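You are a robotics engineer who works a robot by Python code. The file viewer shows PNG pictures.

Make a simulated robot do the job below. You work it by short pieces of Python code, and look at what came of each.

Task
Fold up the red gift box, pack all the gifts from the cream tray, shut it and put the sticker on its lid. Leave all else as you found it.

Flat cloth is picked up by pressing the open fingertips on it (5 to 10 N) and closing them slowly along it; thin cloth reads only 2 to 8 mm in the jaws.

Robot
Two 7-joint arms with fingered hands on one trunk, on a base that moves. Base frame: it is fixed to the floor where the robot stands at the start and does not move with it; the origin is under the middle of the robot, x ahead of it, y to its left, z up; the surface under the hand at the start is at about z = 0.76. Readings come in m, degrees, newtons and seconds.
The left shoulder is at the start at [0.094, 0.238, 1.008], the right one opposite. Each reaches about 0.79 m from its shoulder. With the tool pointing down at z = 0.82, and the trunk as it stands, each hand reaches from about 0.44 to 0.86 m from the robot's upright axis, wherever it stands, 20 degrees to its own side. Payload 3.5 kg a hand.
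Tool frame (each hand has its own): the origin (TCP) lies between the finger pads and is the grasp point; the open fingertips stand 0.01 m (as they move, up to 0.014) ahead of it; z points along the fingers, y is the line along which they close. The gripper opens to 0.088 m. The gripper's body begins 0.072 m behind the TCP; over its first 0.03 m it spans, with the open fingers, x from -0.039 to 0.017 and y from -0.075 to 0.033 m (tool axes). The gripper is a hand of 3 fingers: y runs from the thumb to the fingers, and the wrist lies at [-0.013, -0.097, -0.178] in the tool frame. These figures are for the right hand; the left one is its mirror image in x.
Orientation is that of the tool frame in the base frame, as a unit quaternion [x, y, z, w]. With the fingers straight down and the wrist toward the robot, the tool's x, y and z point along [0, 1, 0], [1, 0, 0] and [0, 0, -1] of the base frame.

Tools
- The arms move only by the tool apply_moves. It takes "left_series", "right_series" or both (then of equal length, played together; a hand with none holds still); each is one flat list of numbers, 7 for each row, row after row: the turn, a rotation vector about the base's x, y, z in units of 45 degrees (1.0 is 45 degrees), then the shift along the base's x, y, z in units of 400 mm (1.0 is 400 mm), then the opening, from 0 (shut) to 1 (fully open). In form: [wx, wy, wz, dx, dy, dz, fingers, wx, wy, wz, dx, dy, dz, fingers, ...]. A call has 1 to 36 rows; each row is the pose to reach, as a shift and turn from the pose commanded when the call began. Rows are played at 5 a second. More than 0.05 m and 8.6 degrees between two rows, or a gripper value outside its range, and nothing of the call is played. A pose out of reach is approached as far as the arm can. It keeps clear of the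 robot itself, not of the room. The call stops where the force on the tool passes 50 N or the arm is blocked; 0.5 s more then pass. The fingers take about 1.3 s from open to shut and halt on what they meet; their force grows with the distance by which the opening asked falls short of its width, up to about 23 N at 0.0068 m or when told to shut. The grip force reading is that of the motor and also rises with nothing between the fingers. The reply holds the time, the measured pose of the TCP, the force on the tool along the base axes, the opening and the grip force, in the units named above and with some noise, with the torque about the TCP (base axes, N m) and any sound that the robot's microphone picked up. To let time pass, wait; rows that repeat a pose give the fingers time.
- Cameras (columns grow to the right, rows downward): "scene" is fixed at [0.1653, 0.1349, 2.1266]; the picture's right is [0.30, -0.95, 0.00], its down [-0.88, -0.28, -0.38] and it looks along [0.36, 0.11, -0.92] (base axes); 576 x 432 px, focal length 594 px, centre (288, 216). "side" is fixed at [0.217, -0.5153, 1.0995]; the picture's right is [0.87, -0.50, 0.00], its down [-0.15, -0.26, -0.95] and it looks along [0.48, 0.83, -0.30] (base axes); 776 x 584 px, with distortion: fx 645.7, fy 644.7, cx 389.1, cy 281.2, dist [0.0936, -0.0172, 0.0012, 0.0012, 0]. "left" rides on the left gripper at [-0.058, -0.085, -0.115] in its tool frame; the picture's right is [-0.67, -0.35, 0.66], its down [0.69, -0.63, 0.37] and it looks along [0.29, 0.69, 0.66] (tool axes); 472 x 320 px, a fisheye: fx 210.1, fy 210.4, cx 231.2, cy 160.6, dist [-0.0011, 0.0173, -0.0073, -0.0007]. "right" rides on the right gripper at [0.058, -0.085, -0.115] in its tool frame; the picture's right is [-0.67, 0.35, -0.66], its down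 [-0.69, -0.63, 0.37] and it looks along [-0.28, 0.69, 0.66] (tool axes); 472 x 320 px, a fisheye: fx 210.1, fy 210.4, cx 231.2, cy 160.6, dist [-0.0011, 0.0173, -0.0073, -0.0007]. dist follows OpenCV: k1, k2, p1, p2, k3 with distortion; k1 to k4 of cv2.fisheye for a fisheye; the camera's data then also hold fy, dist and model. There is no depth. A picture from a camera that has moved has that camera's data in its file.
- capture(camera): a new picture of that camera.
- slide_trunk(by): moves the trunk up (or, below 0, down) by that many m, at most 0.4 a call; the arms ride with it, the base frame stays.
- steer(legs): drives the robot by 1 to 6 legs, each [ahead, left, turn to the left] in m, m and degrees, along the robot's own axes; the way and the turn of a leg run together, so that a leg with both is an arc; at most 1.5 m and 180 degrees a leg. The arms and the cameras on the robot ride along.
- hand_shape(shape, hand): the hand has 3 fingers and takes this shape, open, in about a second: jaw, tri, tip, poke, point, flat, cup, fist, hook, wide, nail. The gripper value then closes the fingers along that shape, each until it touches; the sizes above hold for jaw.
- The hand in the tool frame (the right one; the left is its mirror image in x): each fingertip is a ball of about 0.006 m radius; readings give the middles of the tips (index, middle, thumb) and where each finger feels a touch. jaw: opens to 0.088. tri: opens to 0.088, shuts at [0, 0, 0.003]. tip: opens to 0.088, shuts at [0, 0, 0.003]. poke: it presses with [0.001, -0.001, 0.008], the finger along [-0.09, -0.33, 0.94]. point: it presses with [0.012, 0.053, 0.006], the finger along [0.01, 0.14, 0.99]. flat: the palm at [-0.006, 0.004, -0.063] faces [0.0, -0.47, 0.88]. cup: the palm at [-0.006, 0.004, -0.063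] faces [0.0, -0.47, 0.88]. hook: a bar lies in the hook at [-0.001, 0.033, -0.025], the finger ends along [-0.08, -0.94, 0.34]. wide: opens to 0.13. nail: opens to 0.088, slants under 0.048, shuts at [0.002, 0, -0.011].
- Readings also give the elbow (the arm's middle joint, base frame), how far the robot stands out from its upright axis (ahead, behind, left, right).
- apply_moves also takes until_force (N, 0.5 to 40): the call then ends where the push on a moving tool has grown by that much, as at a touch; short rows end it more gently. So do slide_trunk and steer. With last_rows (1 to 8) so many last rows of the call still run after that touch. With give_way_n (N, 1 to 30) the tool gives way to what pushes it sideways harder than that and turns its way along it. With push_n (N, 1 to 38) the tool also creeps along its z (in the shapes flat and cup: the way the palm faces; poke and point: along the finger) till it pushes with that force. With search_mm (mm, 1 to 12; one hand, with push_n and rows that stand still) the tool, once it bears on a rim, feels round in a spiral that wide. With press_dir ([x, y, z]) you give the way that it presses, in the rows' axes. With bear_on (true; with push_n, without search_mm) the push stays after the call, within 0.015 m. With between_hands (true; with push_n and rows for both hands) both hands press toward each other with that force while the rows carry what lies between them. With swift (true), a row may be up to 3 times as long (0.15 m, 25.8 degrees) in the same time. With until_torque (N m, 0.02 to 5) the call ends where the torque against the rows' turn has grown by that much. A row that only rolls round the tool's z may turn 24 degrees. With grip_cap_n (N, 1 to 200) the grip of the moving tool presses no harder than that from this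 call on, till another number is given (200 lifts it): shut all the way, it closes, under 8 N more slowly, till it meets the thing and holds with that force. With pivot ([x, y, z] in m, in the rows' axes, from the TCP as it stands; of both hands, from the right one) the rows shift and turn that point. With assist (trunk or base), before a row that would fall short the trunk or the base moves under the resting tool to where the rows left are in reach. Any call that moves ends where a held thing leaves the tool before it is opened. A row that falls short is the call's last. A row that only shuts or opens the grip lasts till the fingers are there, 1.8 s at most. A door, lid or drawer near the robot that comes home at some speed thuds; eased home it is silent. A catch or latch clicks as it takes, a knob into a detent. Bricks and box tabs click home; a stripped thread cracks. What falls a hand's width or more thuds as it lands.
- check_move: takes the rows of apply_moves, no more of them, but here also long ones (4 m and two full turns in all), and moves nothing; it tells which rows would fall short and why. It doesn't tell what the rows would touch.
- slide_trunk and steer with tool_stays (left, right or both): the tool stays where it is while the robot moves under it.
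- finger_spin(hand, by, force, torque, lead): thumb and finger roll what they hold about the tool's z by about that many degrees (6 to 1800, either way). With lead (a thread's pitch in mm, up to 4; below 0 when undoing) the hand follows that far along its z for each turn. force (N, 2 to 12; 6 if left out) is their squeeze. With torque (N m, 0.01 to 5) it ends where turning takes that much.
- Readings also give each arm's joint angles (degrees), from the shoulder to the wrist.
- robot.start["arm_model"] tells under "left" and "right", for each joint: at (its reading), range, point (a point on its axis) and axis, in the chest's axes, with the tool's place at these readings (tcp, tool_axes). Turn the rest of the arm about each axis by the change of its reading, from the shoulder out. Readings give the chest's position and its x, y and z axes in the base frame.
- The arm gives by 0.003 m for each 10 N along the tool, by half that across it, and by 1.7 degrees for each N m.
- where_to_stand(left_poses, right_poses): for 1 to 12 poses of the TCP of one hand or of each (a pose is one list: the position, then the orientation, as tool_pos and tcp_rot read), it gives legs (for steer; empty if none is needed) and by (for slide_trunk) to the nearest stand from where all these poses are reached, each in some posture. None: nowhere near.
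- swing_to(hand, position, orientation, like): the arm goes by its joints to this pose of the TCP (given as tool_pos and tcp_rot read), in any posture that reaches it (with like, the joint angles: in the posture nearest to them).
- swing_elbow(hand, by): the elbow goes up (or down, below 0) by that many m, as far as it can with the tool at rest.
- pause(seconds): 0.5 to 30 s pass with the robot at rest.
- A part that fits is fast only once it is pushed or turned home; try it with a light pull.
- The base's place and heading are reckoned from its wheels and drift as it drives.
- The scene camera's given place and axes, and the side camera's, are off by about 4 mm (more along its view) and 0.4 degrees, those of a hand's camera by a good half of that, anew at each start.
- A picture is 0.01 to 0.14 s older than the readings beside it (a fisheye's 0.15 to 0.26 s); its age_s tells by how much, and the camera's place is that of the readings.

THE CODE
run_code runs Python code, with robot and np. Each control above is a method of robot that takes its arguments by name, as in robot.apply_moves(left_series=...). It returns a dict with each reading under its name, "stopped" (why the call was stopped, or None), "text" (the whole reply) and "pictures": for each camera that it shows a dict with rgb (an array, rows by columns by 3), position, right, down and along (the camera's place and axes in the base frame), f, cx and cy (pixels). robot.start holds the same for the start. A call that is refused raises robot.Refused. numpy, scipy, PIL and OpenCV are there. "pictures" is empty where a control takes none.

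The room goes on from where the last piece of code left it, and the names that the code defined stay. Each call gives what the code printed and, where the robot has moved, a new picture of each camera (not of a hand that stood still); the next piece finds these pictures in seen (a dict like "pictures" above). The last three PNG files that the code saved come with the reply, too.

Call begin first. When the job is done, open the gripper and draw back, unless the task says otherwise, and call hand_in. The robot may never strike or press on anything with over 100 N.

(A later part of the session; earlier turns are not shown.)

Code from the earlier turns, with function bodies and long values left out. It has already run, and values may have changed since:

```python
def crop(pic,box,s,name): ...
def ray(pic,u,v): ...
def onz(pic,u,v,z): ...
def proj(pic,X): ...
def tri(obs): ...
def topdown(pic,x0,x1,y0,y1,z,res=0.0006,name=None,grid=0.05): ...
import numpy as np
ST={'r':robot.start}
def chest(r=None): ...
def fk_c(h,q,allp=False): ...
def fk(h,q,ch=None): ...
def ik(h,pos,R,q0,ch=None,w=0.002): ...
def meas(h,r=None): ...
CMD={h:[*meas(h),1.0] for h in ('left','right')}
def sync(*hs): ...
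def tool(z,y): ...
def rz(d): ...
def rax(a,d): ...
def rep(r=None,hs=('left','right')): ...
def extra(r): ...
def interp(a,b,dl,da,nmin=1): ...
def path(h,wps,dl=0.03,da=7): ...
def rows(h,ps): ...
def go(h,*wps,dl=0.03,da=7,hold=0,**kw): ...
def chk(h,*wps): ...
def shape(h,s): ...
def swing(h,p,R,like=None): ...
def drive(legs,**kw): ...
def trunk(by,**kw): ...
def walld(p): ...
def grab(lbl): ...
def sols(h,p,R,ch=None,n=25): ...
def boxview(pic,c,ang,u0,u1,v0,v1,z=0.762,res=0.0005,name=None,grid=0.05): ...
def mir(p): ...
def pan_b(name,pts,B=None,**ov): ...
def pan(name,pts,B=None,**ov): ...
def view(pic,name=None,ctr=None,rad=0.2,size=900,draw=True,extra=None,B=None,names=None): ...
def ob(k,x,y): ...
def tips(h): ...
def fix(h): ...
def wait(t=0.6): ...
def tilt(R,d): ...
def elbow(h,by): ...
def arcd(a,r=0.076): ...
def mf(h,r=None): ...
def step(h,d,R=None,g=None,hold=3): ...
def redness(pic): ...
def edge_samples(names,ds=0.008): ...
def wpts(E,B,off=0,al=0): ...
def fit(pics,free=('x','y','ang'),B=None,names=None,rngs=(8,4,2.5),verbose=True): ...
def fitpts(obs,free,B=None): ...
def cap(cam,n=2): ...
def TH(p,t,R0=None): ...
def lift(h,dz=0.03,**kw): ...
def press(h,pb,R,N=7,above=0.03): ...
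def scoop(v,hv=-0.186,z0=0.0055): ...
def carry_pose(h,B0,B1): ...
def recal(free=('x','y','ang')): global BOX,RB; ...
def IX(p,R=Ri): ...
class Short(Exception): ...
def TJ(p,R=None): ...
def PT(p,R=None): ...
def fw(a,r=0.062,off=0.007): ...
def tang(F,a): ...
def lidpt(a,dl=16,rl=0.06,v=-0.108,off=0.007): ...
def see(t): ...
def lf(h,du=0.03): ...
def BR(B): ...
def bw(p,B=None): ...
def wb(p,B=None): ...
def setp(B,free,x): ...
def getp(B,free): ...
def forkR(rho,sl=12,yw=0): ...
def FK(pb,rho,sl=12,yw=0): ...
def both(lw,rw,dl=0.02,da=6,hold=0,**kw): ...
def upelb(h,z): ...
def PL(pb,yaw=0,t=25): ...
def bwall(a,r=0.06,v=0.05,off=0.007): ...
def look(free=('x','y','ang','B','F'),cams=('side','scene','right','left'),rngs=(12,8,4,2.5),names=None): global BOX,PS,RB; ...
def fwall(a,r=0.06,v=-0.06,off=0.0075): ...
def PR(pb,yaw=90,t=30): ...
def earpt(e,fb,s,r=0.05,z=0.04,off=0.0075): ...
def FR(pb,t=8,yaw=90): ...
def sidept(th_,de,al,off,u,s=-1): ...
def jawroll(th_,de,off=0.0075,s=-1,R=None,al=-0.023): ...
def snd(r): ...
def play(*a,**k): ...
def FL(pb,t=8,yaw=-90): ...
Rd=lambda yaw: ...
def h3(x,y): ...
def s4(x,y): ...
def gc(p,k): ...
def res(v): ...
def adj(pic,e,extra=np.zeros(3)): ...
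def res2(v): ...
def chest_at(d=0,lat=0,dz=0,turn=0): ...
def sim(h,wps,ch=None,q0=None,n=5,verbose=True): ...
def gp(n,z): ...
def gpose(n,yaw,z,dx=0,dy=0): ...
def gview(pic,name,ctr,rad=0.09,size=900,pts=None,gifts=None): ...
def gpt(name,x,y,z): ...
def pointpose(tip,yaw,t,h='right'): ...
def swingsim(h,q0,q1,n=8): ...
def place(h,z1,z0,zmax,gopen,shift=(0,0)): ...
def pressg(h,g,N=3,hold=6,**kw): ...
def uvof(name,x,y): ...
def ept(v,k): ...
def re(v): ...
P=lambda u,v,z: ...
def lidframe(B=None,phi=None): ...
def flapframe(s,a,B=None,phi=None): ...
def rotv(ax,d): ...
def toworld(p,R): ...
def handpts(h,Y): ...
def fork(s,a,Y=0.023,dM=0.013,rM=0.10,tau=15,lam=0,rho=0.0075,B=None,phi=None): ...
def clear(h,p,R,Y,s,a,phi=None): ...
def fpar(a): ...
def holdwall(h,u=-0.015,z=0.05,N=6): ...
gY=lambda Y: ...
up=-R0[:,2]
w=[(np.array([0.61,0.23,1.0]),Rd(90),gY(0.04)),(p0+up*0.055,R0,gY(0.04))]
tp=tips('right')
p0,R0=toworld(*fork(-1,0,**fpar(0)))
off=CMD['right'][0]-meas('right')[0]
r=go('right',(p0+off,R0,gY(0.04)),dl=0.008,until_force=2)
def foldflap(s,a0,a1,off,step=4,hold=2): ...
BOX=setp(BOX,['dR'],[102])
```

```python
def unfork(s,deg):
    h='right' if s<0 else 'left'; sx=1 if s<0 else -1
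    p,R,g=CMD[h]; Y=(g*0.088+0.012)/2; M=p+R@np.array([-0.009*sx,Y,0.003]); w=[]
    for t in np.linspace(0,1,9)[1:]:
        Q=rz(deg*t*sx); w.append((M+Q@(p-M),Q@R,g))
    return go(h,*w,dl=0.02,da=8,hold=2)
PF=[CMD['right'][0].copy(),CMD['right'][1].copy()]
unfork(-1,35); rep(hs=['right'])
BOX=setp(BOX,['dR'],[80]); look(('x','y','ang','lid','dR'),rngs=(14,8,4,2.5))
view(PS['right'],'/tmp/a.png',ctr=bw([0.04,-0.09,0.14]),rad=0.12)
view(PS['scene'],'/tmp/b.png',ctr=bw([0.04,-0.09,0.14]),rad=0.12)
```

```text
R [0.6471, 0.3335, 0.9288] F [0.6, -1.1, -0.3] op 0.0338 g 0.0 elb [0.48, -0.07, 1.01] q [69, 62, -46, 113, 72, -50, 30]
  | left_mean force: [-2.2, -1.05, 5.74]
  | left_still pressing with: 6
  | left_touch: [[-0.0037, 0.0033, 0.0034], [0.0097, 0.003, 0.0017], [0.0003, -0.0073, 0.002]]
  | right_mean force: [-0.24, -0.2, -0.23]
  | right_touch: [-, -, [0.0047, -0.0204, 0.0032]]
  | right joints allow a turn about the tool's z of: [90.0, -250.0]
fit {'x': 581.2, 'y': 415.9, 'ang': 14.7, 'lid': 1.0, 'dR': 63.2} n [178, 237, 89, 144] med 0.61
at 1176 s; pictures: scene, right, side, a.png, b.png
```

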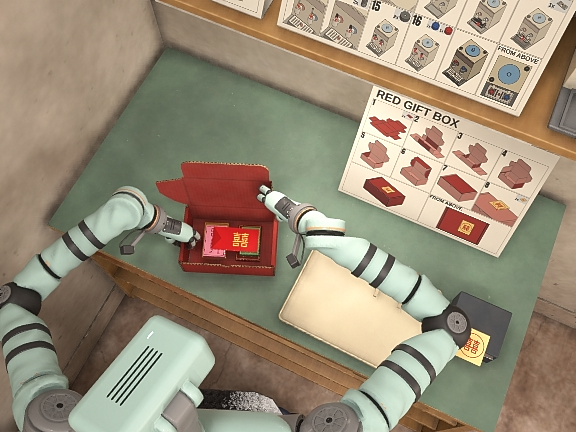

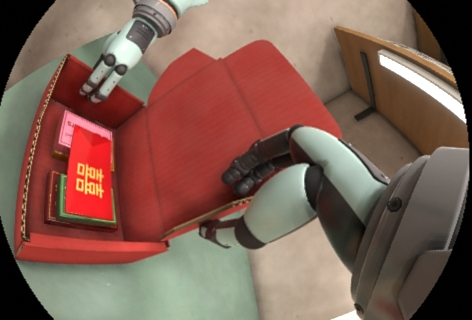

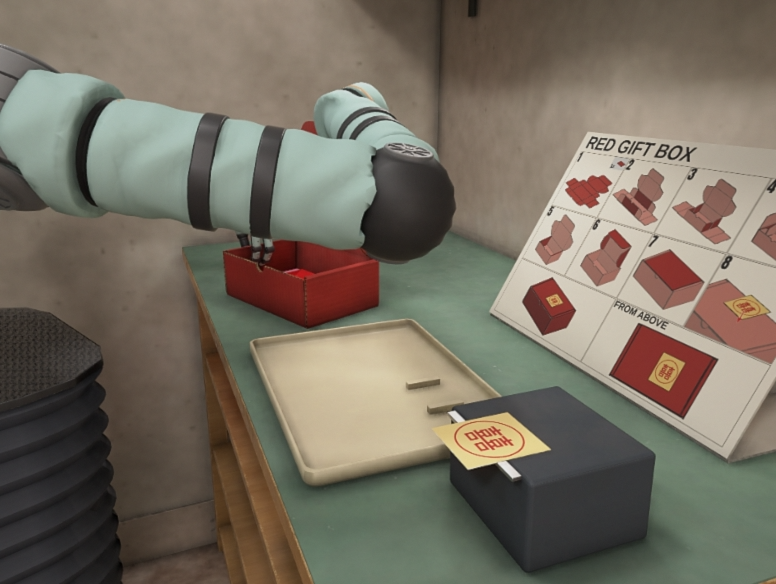

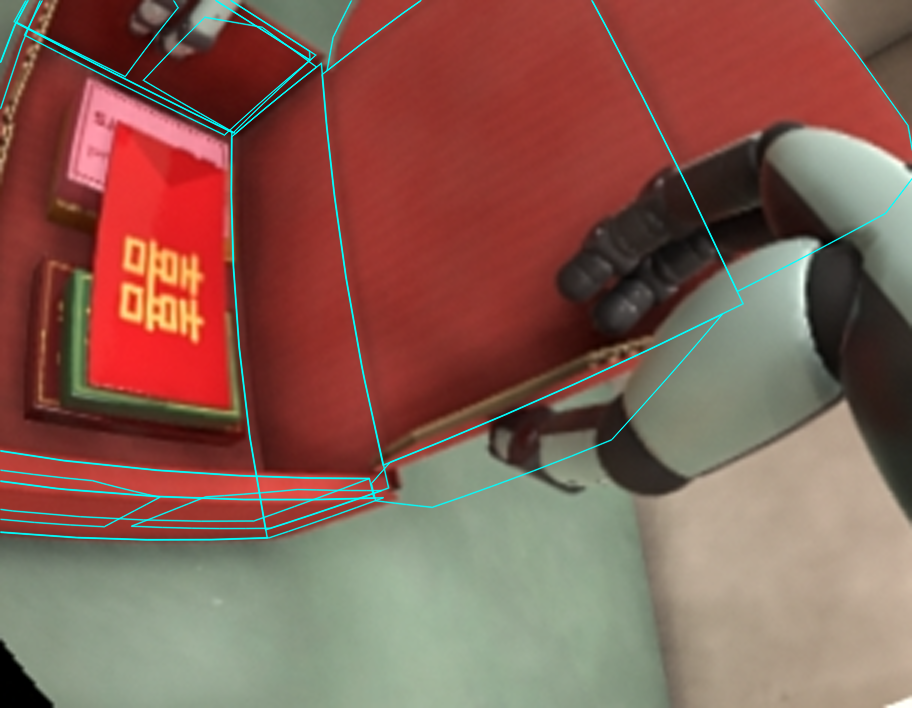

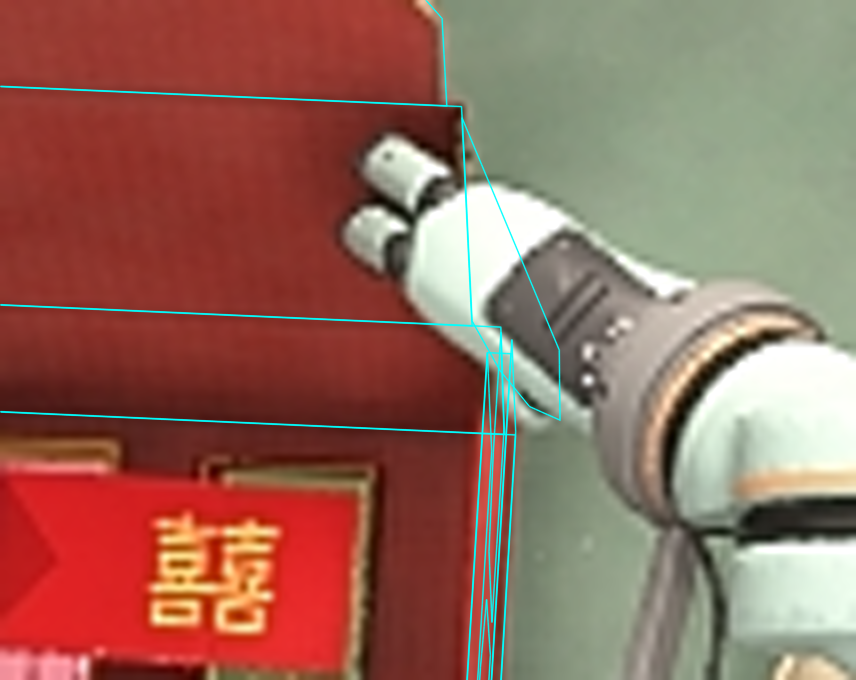

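```python
unfork(-1,20); rep(hs=['right'])
BOX=setp(BOX,['dR'],[80]); look(('x','y','ang','lid'))
def flapfan(pic,s,name,angs=(60,70,80,90,100),rad=0.07):
    pts=[]
    for a in angs:
        O,e,d,m=flapframe(s,a)
        for r_ in np.linspace(0.0615,0.1065,6): pts.append(bw(O+e*r_+d*0.065))
    O,e,d,m=flapframe(s,90)
    pts+=[bw(O+e*r_) for r_ in (0.0035,0.1285)]
    gview(pic,name,bw(O+e*0.07+d*0.04),rad=rad,pts=pts)
flapfan(PS['right'],-1,'/tmp/a.png'); flapfan(PS['scene'],-1,'/tmp/b.png')
```

```text
R [0.6533, 0.3289, 0.9279] F [0.9, -0.4, 0.4] op 0.0352 g 0.1 elb [0.48, -0.07, 1.01] q [70, 61, -44, 100, 112, -49, -18]
  | left_mean force: [-1.93, -0.74, 5.18]
  | left_still pressing with: 6
  | left_touch: [[-0.0043, 0.0028, 0.0029], [0.0101, 0.0023, 0.0021], [0.0, -0.0072, 0.0022]]
  | right_mean force: [-0.09, 0.03, -0.2]
  | right joints allow a turn about the tool's z of: [120.0, -230.0]
fit {'x': 581.5, 'y': 416.3, 'ang': 15.0, 'lid': 1.1} n [179, 243, 102, 147] med 0.65
at 1178 s; pictures: scene, right, side, a.png, b.png
```

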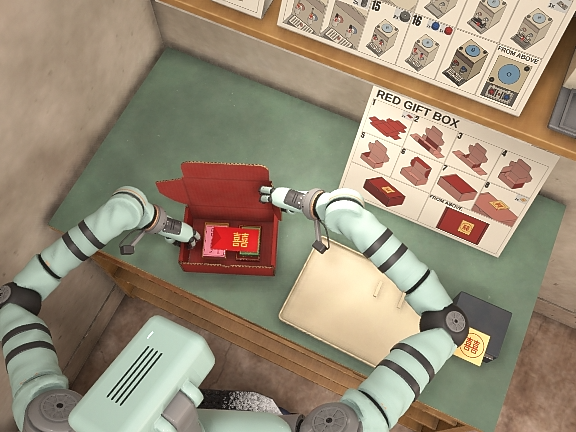

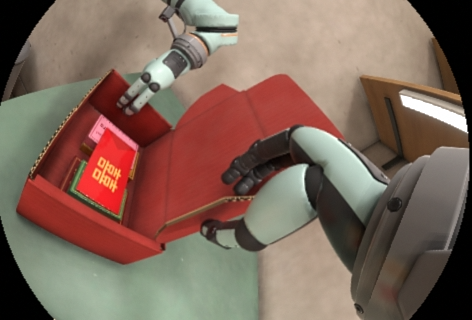

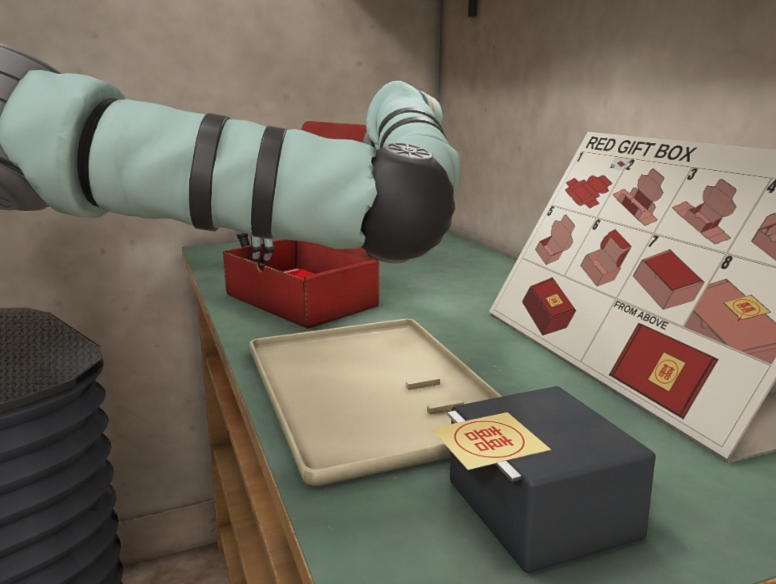

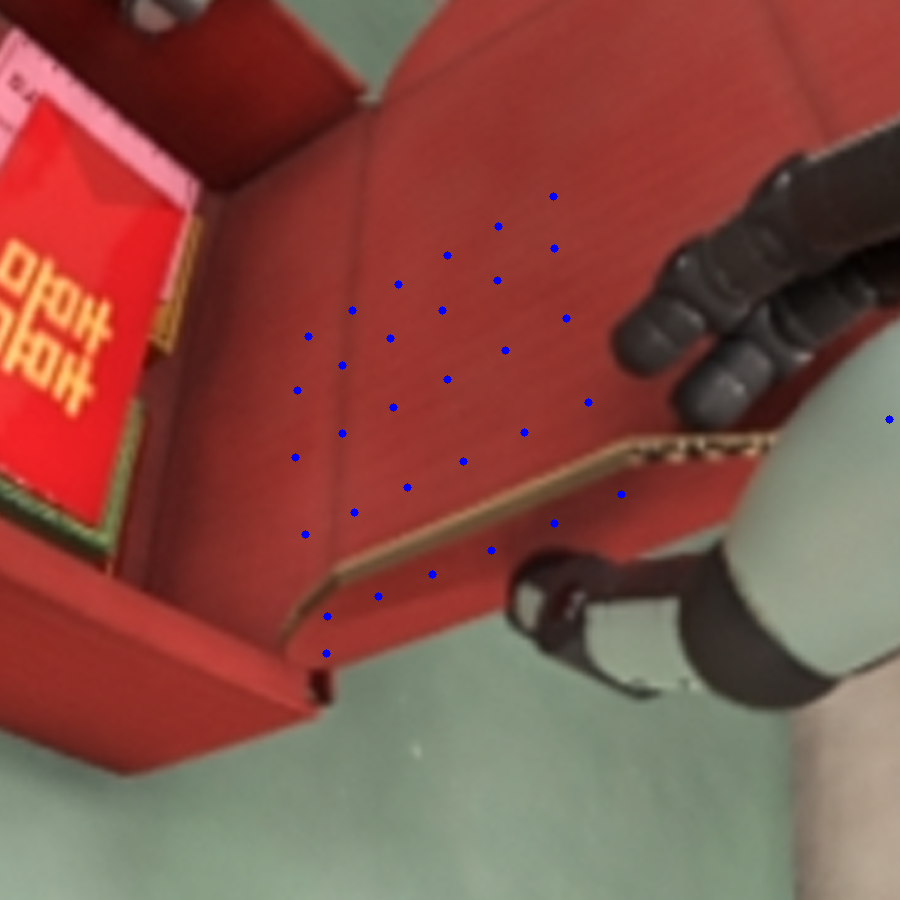

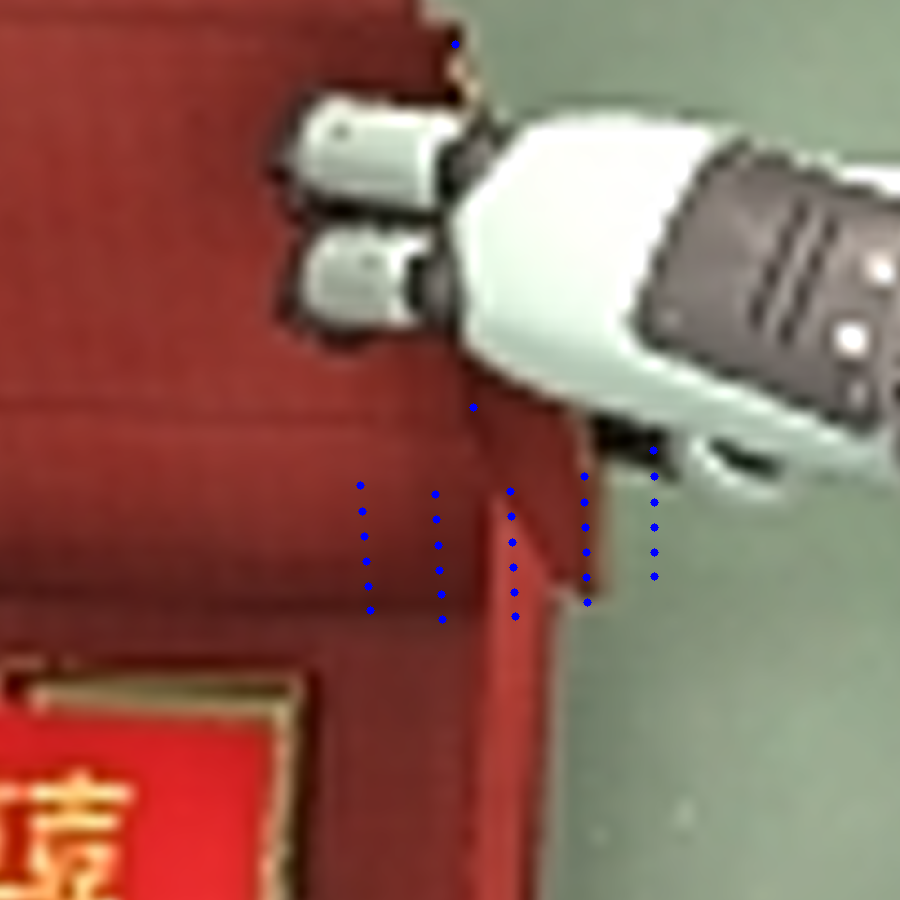

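```python
unfork(-1,-55); rep(hs=['right'])
ms=[]
for i in range(3):
    wait(5); print(ST['r']['right_moment'],mf('right'),mf('left'))
unfork(-1,55); rep(hs=['right'])
PS['right']=cap('right',3); PS['scene']=cap('scene',3)
flapfan(PS['right'],-1,'/tmp/a.png'); flapfan(PS['scene'],-1,'/tmp/b.png')
```

```text
R [0.6413, 0.3477, 0.9283] F [0.2, -0.7, 0.6] op 0.0343 g 0.1 elb [0.5, 0.0, 0.98] q [74, 48, -50, 120, 53, -100, 89]
  | left_mean force: [-1.97, -1.1, 5.56]
  | left_still pressing with: 6
  | left_touch: [[-0.0043, 0.0034, 0.0033], [0.0101, 0.0031, 0.0023], [0.0012, -0.0061, 0.0023]]
  | right_mean force: [0.88, -1.22, -0.03]
  | right_touch: [-, -, [0.0052, -0.0208, 0.003]]
  | right joints allow a turn about the tool's z of: [90.0, -300.0]
[-0.01, -0.03, 0.05] [ 0.48 -1.03  0.28] [-2.02 -0.65  5.15]
[-0.02, -0.02, 0.03] [ 0.21 -0.65 -0.12] [-1.64 -0.79  5.31]
[-0.02, -0.02, 0.0] [ 0.17 -0.74  0.06] [-1.6  -0.91  5.17]
R [0.6549, 0.3288, 0.9279] F [0.2, -1.1, 0.0] op 0.0346 g 0.1 elb [0.48, -0.07, 1.03] q [73, 64, -50, 100, 114, -45, -21]
  | left_mean force: [-0.51, 0.63, 6.16]
  | left_still pressing with: 6
  | left_touch: [[-0.0044, 0.003, 0.0029], [0.0102, 0.0027, 0.0023], [0.0014, -0.0066, 0.0023]]
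  | right_mean force: [-0.13, 0.1, 0.43]
  | right joints allow a turn about the tool's z of: [10.0, -230.0]
at 1198 s; pictures: scene, side, a.png, b.png
```

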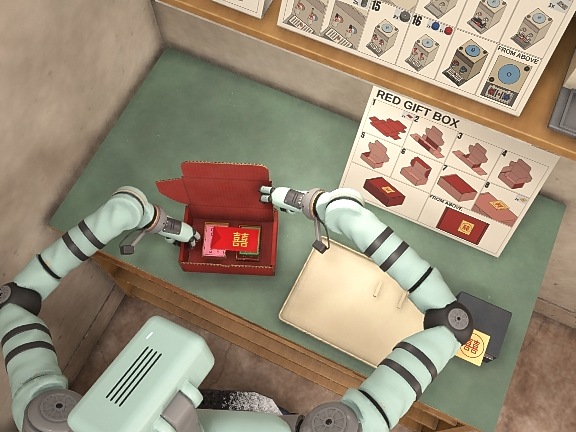

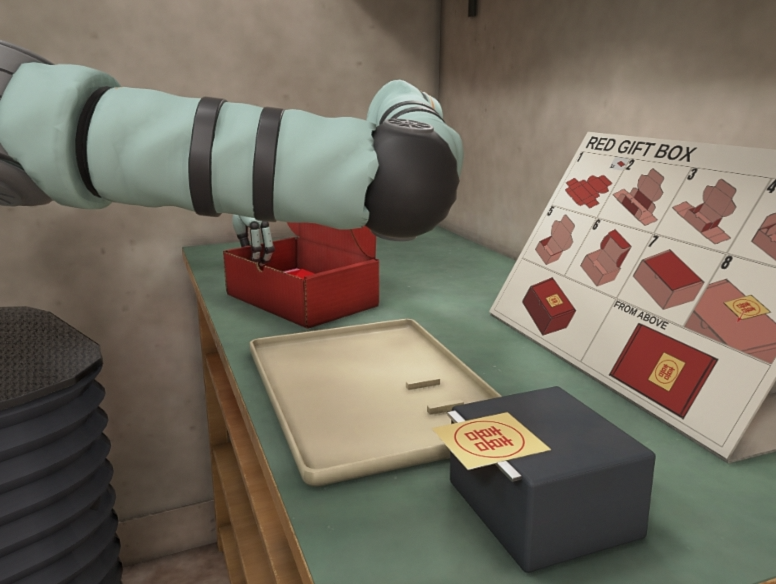

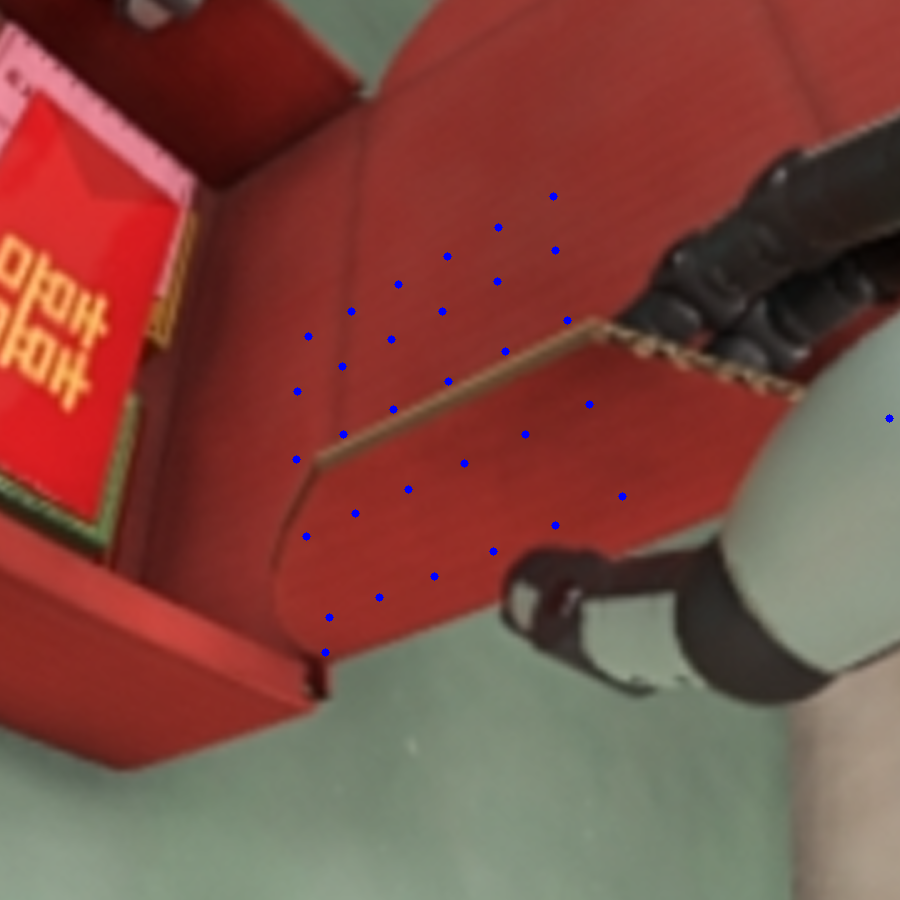

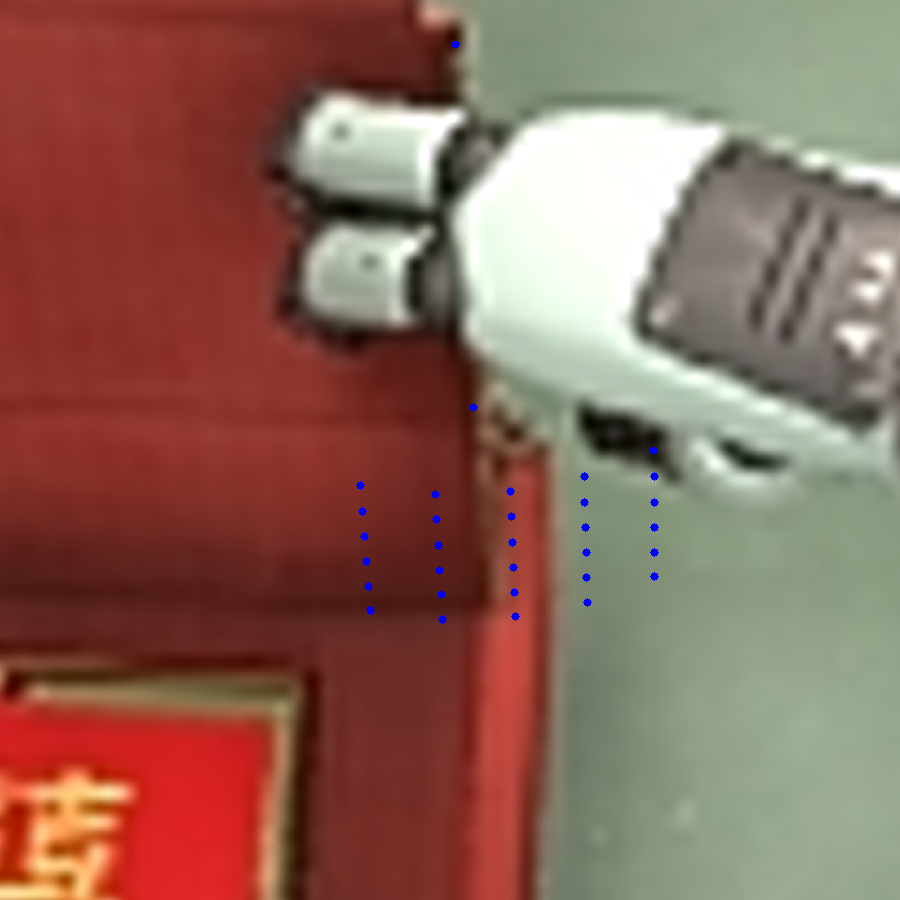

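```python
unfork(-1,-55)
foldflap(-1,105,111,off,step=2); wait(8)
unfork(-1,45); rep(hs=['right'])
PS['right']=cap('right',3); PS['scene']=cap('scene',3)
flapfan(PS['right'],-1,'/tmp/a.png'); flapfan(PS['scene'],-1,'/tmp/b.png')
```

```text
R [0.6431, 0.3531, 0.9284] F [0.2, -1.6, 0.1] op 0.0351 g 0.1 elb [0.51, 0.01, 1.01] q [79, 48, -56, 118, 56, -106, 99]
  | left_mean force: [-0.64, 1.04, 5.74]
  | left_still pressing with: 6
  | left_touch: [[-0.0037, 0.0034, 0.0031], [0.0108, 0.0035, 0.0014], [0.0015, -0.0064, 0.0023]]
  | right_mean force: [0.2, -0.72, -0.18]
  | right_touch: [-, [-0.0137, 0.0201, 0.0027], [0.0048, -0.0208, 0.0031]]
  | right joints allow a turn about the tool's z of: [40.0, -300.0]
moment [0.02, 0.02, 0.03]
R [0.6512, 0.334, 0.9276] F [0.0, 0.0, -0.1] op 0.0332 g 0.1 elb [0.47, -0.08, 1.05] q [78, 67, -59, 110, 79, -38, 20]
  | left_mean force: [-0.17, 1.08, 5.62]
  | left_still pressing with: 6
  | left_touch: [[-0.0038, 0.003, 0.0031], [0.0096, 0.0033, 0.0025], [-0.0004, -0.0058, 0.0024]]
  | right_mean force: [-0.21, 0.05, -0.02]
  | right joints allow a turn about the tool's z of: [100.0, 0.0]
at 1211 s; pictures: scene, right, side, a.png, b.png
```

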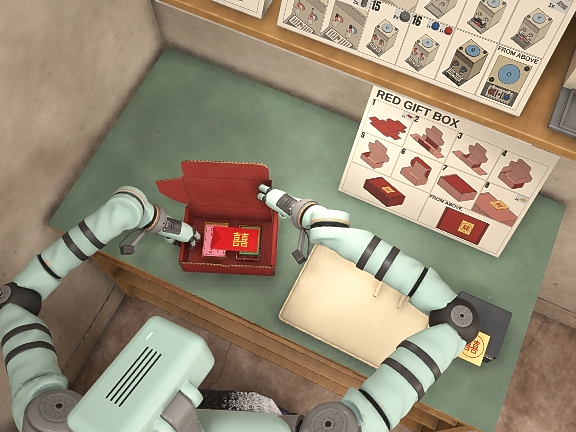

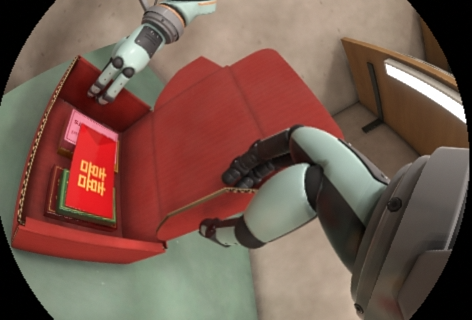

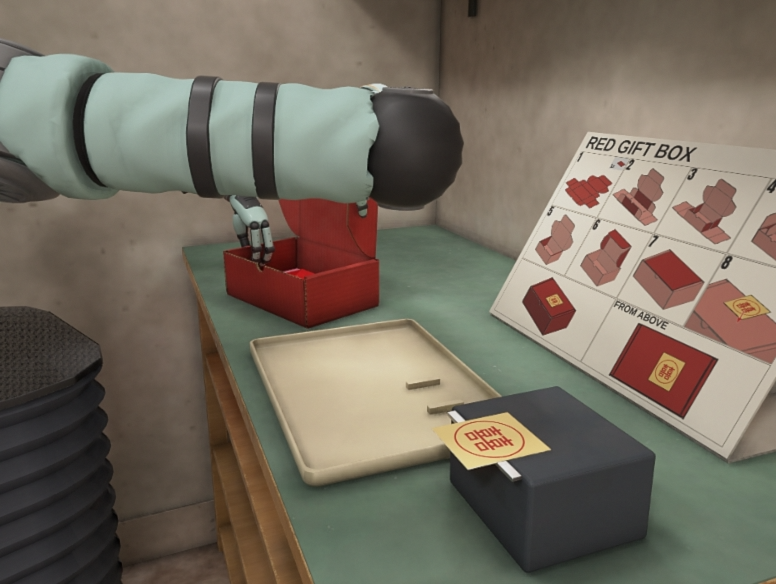

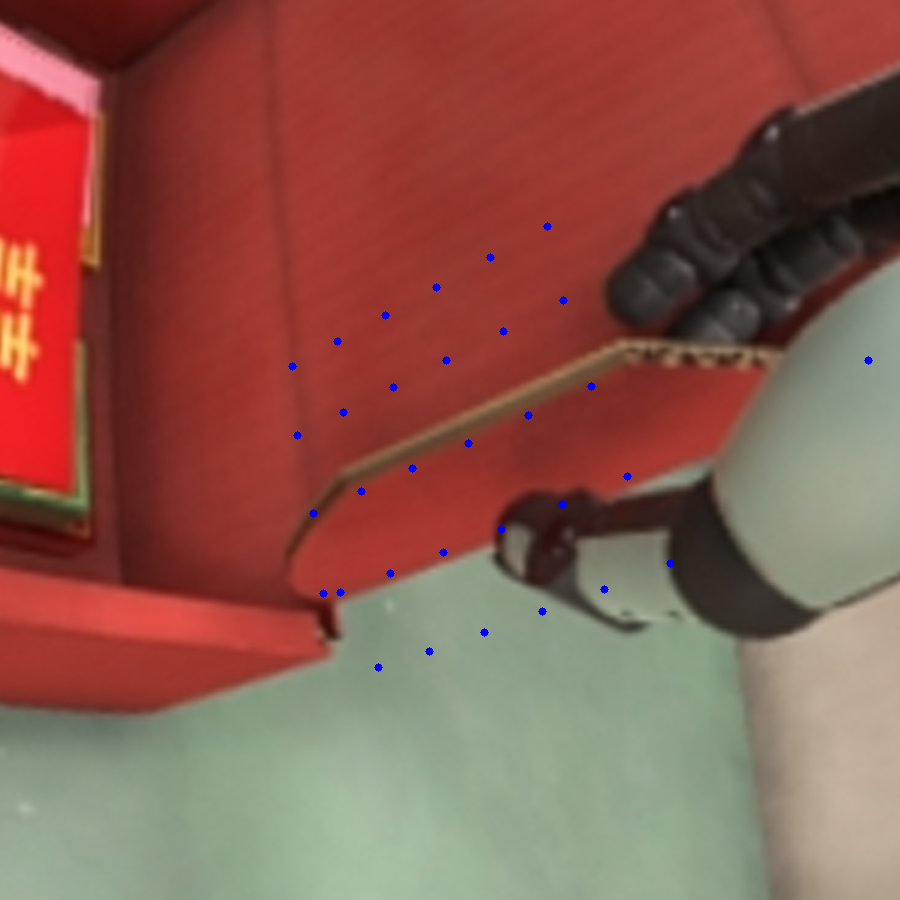

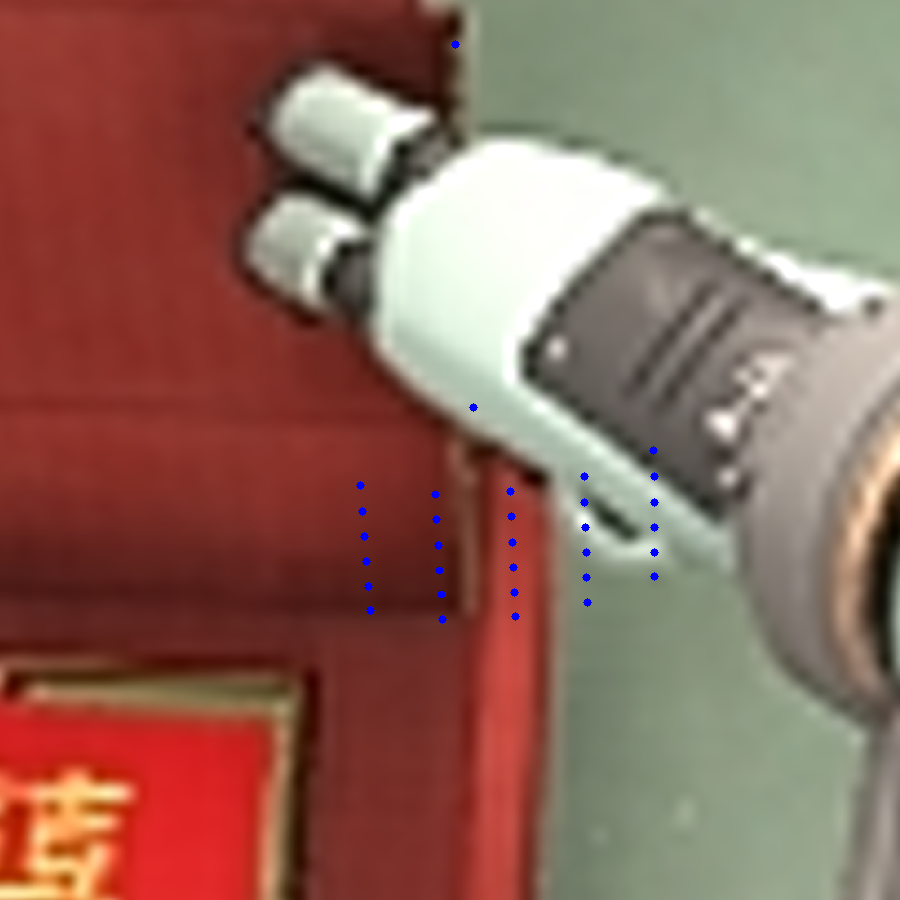

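```python
p,R,g=CMD['right']
go('right',(p-R[:,2]*0.055,R,g),dl=0.015); rep(hs=['right'])
BOX=setp(BOX,['dR'],[85])
go('right',(bw([-0.05,-0.125,0.19]),Rd(BOX['ang']+90),0.36),dl=0.025)
look(('x','y','ang','lid'))
print(holdwall('right',u=-0.04))
def letgo(h,up=0.075,g=0.36):
    sync(h); p,R,_=CMD[h]; CMD[h][2]=0.0
    go(h,(p+np.array([0,0,0.001]),R,g),hold=3)
    go(h,(p+np.array([0,0,up]),R,g),dl=0.02); rep(hs=[h])
letgo('left')
```

```text
R [0.634, 0.3185, 0.9793] F [0.4, -0.3, 0.2] op 0.0332 g 0.1 elb [0.47, -0.1, 1.08] q [83, 73, -57, 115, 87, -42, 22]
  | left_still pressing with: 6
  | left_touch: [[-0.004, 0.0029, 0.0033], [0.0101, 0.003, 0.0021], [-0.0001, -0.0053, 0.0012]]
  | right joints allow a turn about the tool's z of: [90.0, -250.0]
fit {'x': 581.7, 'y': 416.5, 'ang': 14.9, 'lid': 0.0} n [194, 265, 182, 151] med 0.38
R [0.57, 0.3031, 0.8089] F [-0.4, 1.2, 0.6] op 0.0053 g 18.0 elb [0.48, -0.05, 1.02] q [76, 59, -64, 100, 121, -65, -24]
  | left_mean force: [-1.21, -0.03, 5.25]
  | left_still pressing with: 6
  | left_touch: [[-0.0051, 0.0028, 0.0027], [0.0095, 0.0032, 0.002], [0.0007, -0.0061, 0.0026]]
  | right_mean force: [-0.25, 0.83, 0.13]
  | right_touch: [[0.0022, 0.0058, 0.0026], [-0.0103, 0.0068, 0.0026], [-0.0008, -0.0019, 0.0021]]
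  | right joints allow a turn about the tool's z of: [130.0, -90.0]
R [0.5703, 0.3036, 0.8082] F [-0.9, -0.4, 6.1] op 0.0053 g 18.0 elb [0.49, -0.05, 1.02] q [75, 59, -64, 100, 121, -65, -24]
  | left_mean force: [-0.34, -0.27, 5.7]
  | left_still pressing with: 6
  | left_touch: [[-0.0057, 0.0028, 0.0031], [0.0108, 0.0032, 0.0026], [0.0017, -0.007, 0.0023]]
  | right_mean force: [-1.06, -0.14, 4.93]
  | right_still pressing with: 6
  | right_touch: [[0.0027, 0.0072, 0.0031], [-0.0104, 0.0067, 0.0037], [-0.0011, -0.0035, 0.002]]
  | right joints allow a turn about the tool's z of: [130.0, -90.0]
True
L [0.5396, 0.5134, 0.881] F [-0.7, 0.0, 0.1] op 0.0323 g 0.0 elb [0.28, 0.75, 1.0] q [73, 53, -45, 95, 126, -89, -14]
  | right_still pressing with: 6
  | right_touch: [[0.0031, 0.0066, 0.003], [-0.0094, 0.0072, 0.0033], [-0.0008, -0.0036, 0.0015]]
  | left joints allow a turn about the tool's z of: [60.0, -130.0]
at 1226 s; pictures: scene, right, left, side
```

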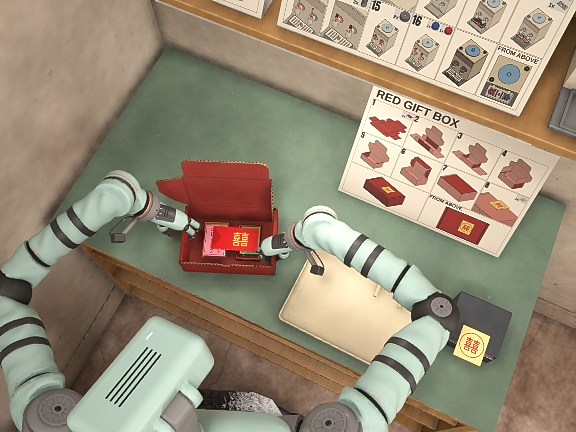

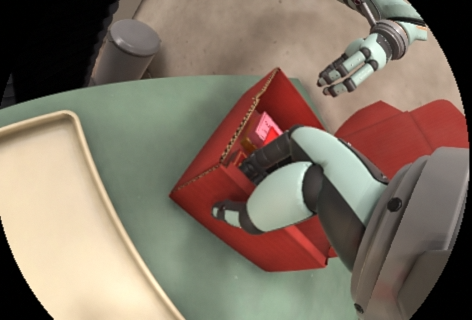

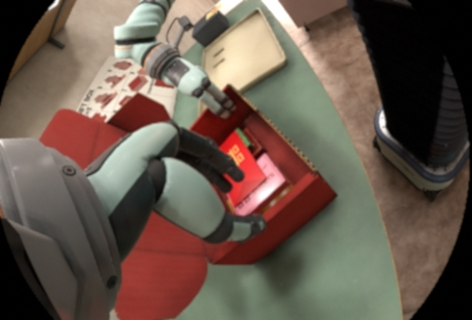

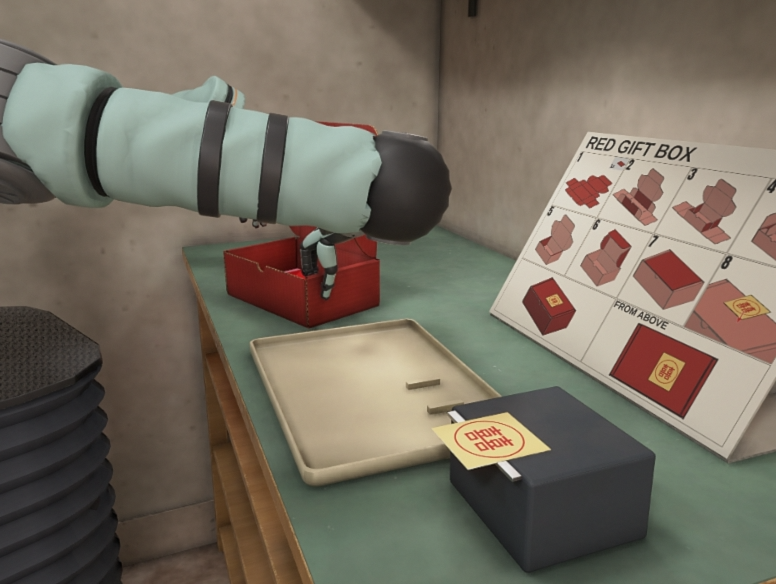

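```python
look(('x','y','ang','lid','dL'))
BOX=setp(BOX,['dL'],[0])
p0,R0=toworld(*fork(1,0,**fpar(0))); up=-R0[:,2]
w=[(bw([-0.005,0.14,0.235]),Rd(BOX['ang']-95),gY(0.04)),(p0+up*0.055,R0,gY(0.04))]
print(chk('left',*w,(p0,R0,gY(0.04))))
go('left',*w,dl=0.03,da=6,hold=2,grip_cap_n=200); fix('left'); rep(hs=['left'])
off=CMD['left'][0]-meas('left')[0]; print(off)
r=go('left',(p0+off,R0,gY(0.04)),dl=0.008,until_force=2); rep(hs=['left'])
PS['left']=cap('left',3); tp=tips('left')
view(PS['left'],'/tmp/a.png',ctr=p0,rad=0.1,extra=list(tp))
```

```text
fit {'x': 584.4, 'y': 418.2, 'ang': 15.2, 'lid': 0.8, 'dL': 0.8} n [188, 260, 138, 138] med 0.85
every row is in reach
left fingertips at the last pose, as now bent (base frame): [[0.613, 0.547, 0.927], [0.627, 0.544, 0.931], [0.628, 0.589, 0.923]]
L [0.6105, 0.5774, 0.9827] F [-0.2, -0.3, 0.5] op 0.0675 g 0.0 elb [0.33, 0.72, 1.05] q [87, 46, -36, 58, 154, -119, -47]
  | right_still pressing with: 6
  | right_touch: [[0.0036, 0.0067, 0.0029], [-0.0104, 0.007, 0.0026], [-0.0016, -0.0032, 0.0025]]
  | left joints allow a turn about the tool's z of: [20.0, -220.0]
[-0.0005  0.0006  0.001 ]
L [0.6208, 0.5668, 0.9303] F [-0.8, -0.1, 0.3] op 0.0675 g 0.0 elb [0.34, 0.71, 1.02] q [83, 42, -36, 56, 148, -115, -53]
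  | right_still pressing with: 6
  | right_touch: [[0.0029, 0.0073, 0.0025], [-0.0101, 0.0067, 0.0028], [-0.0025, -0.0032, 0.0018]]
  | left joints allow a turn about the tool's z of: [40.0, -180.0]
at 1231 s; pictures: scene, left, side, a.png
```

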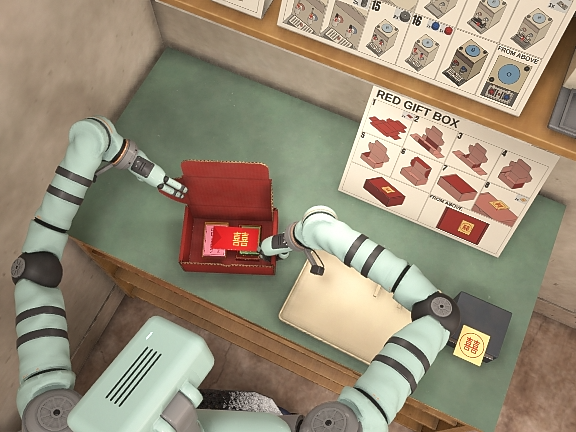

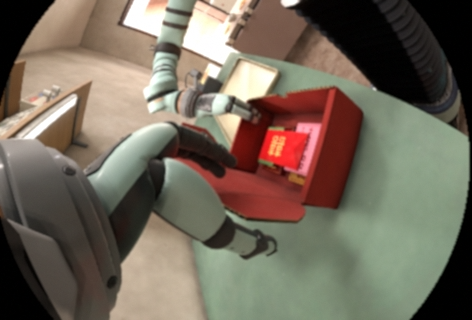

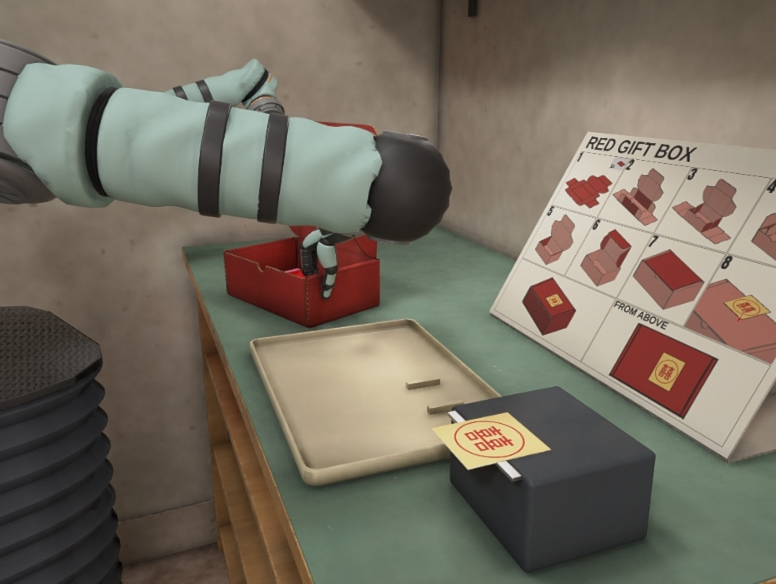

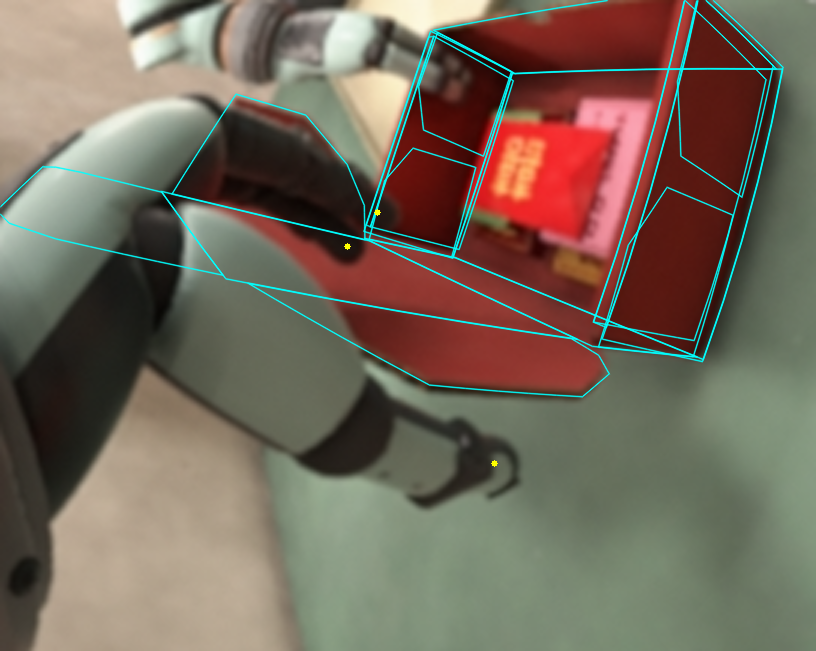

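```python
go('left',(p0+off,R0,gY(0.023)),hold=2)
foldflap(1,0,40,off); foldflap(1,40,80,off); foldflap(1,80,110,off,step=3)
wait(20)
unfork(1,45); rep(hs=['left'])
BOX=setp(BOX,['dL'],[85]); look(('x','y','ang','lid'))
flapfan(PS['left'],1,'/tmp/a.png'); flapfan(PS['scene'],1,'/tmp/b.png'); flapfan(PS['scene'],-1,'/tmp/c.png')
```

```text
L [0.6037, 0.5516, 0.929] F [-0.6, 0.6, 1.8] op 0.0344 g 0.1 elb [0.27, 0.76, 0.99] q [69, 54, -33, 92, 116, -75, -20]
  | left_mean force: [-0.48, 0.79, 1.15]
  | left_touch: [-, [0.014, 0.0205, 0.0023], [-0.0048, -0.021, 0.0008]]
  | right_mean force: [0.88, 0.17, 5.8]
  | right_still pressing with: 6
  | right_touch: [[0.007, 0.0075, 0.0029], [-0.0101, 0.0066, 0.0031], [-0.0008, -0.0027, 0.0014]]
  | left joints allow a turn about the tool's z of: [100.0, -130.0]
moment [0.03, -0.04, -0.07]
L [0.5985, 0.5258, 0.9255] F [-0.3, 0.8, 1.2] op 0.0333 g 0.2 elb [0.26, 0.77, 0.98] q [67, 56, -39, 115, 68, -72, 46]
  | left_mean force: [-0.35, 1.24, 0.82]
  | left_touch: [-, [0.0129, 0.0389, -0.0041], [-0.0048, -0.0208, 0.0033]]
  | right_mean force: [1.85, 0.16, 5.64]
  | right_still pressing with: 6
  | right_touch: [[0.0057, 0.007, 0.0033], [-0.0091, 0.0068, 0.003], [-0.0005, -0.0025, 0.0023]]
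  | left joints allow a turn about the tool's z of: [270.0, -80.0]
moment [0.03, -0.03, -0.06]
L [0.6046, 0.5056, 0.9274] F [0.0, 0.9, 0.5] op 0.0332 g 0.1 elb [0.31, 0.71, 0.95] q [70, 41, -44, 117, 52, -109, 89]
  | left_mean force: [-0.23, 1.81, 0.16]
  | left_touch: [-, -, [-0.0043, -0.0205, 0.0036]]
  | right_mean force: [2.02, 0.25, 5.45]
  | right_still pressing with: 6
  | right_touch: [[0.0058, 0.0063, 0.0027], [-0.0091, 0.007, 0.0028], [0.0001, -0.003, 0.0026]]
  | left joints allow a turn about the tool's z of: [300.0, -80.0]
moment [0.03, 0.0, -0.02]
L [0.6039, 0.5242, 0.9257] F [-0.4, -0.1, -0.1] op 0.0309 g 0.0 elb [0.25, 0.78, 1.0] q [68, 61, -43, 108, 83, -50, 14]
  | left_mean force: [0.34, -0.49, 0.2]
  | right_mean force: [1.02, -0.79, 5.29]
  | right_still pressing with: 6
  | right_touch: [[0.0035, 0.0063, 0.0026], [-0.008, 0.0061, 0.0028], [-0.0001, -0.0032, 0.0014]]
  | left joints allow a turn about the tool's z of: [240.0, -100.0]
fit {'x': 586.3, 'y': 417.8, 'ang': 14.5, 'lid': 1.5} n [188, 249, 148, 141] med 0.81
at 1264 s; pictures: scene, left, side, a.png, b.png, c.png
```

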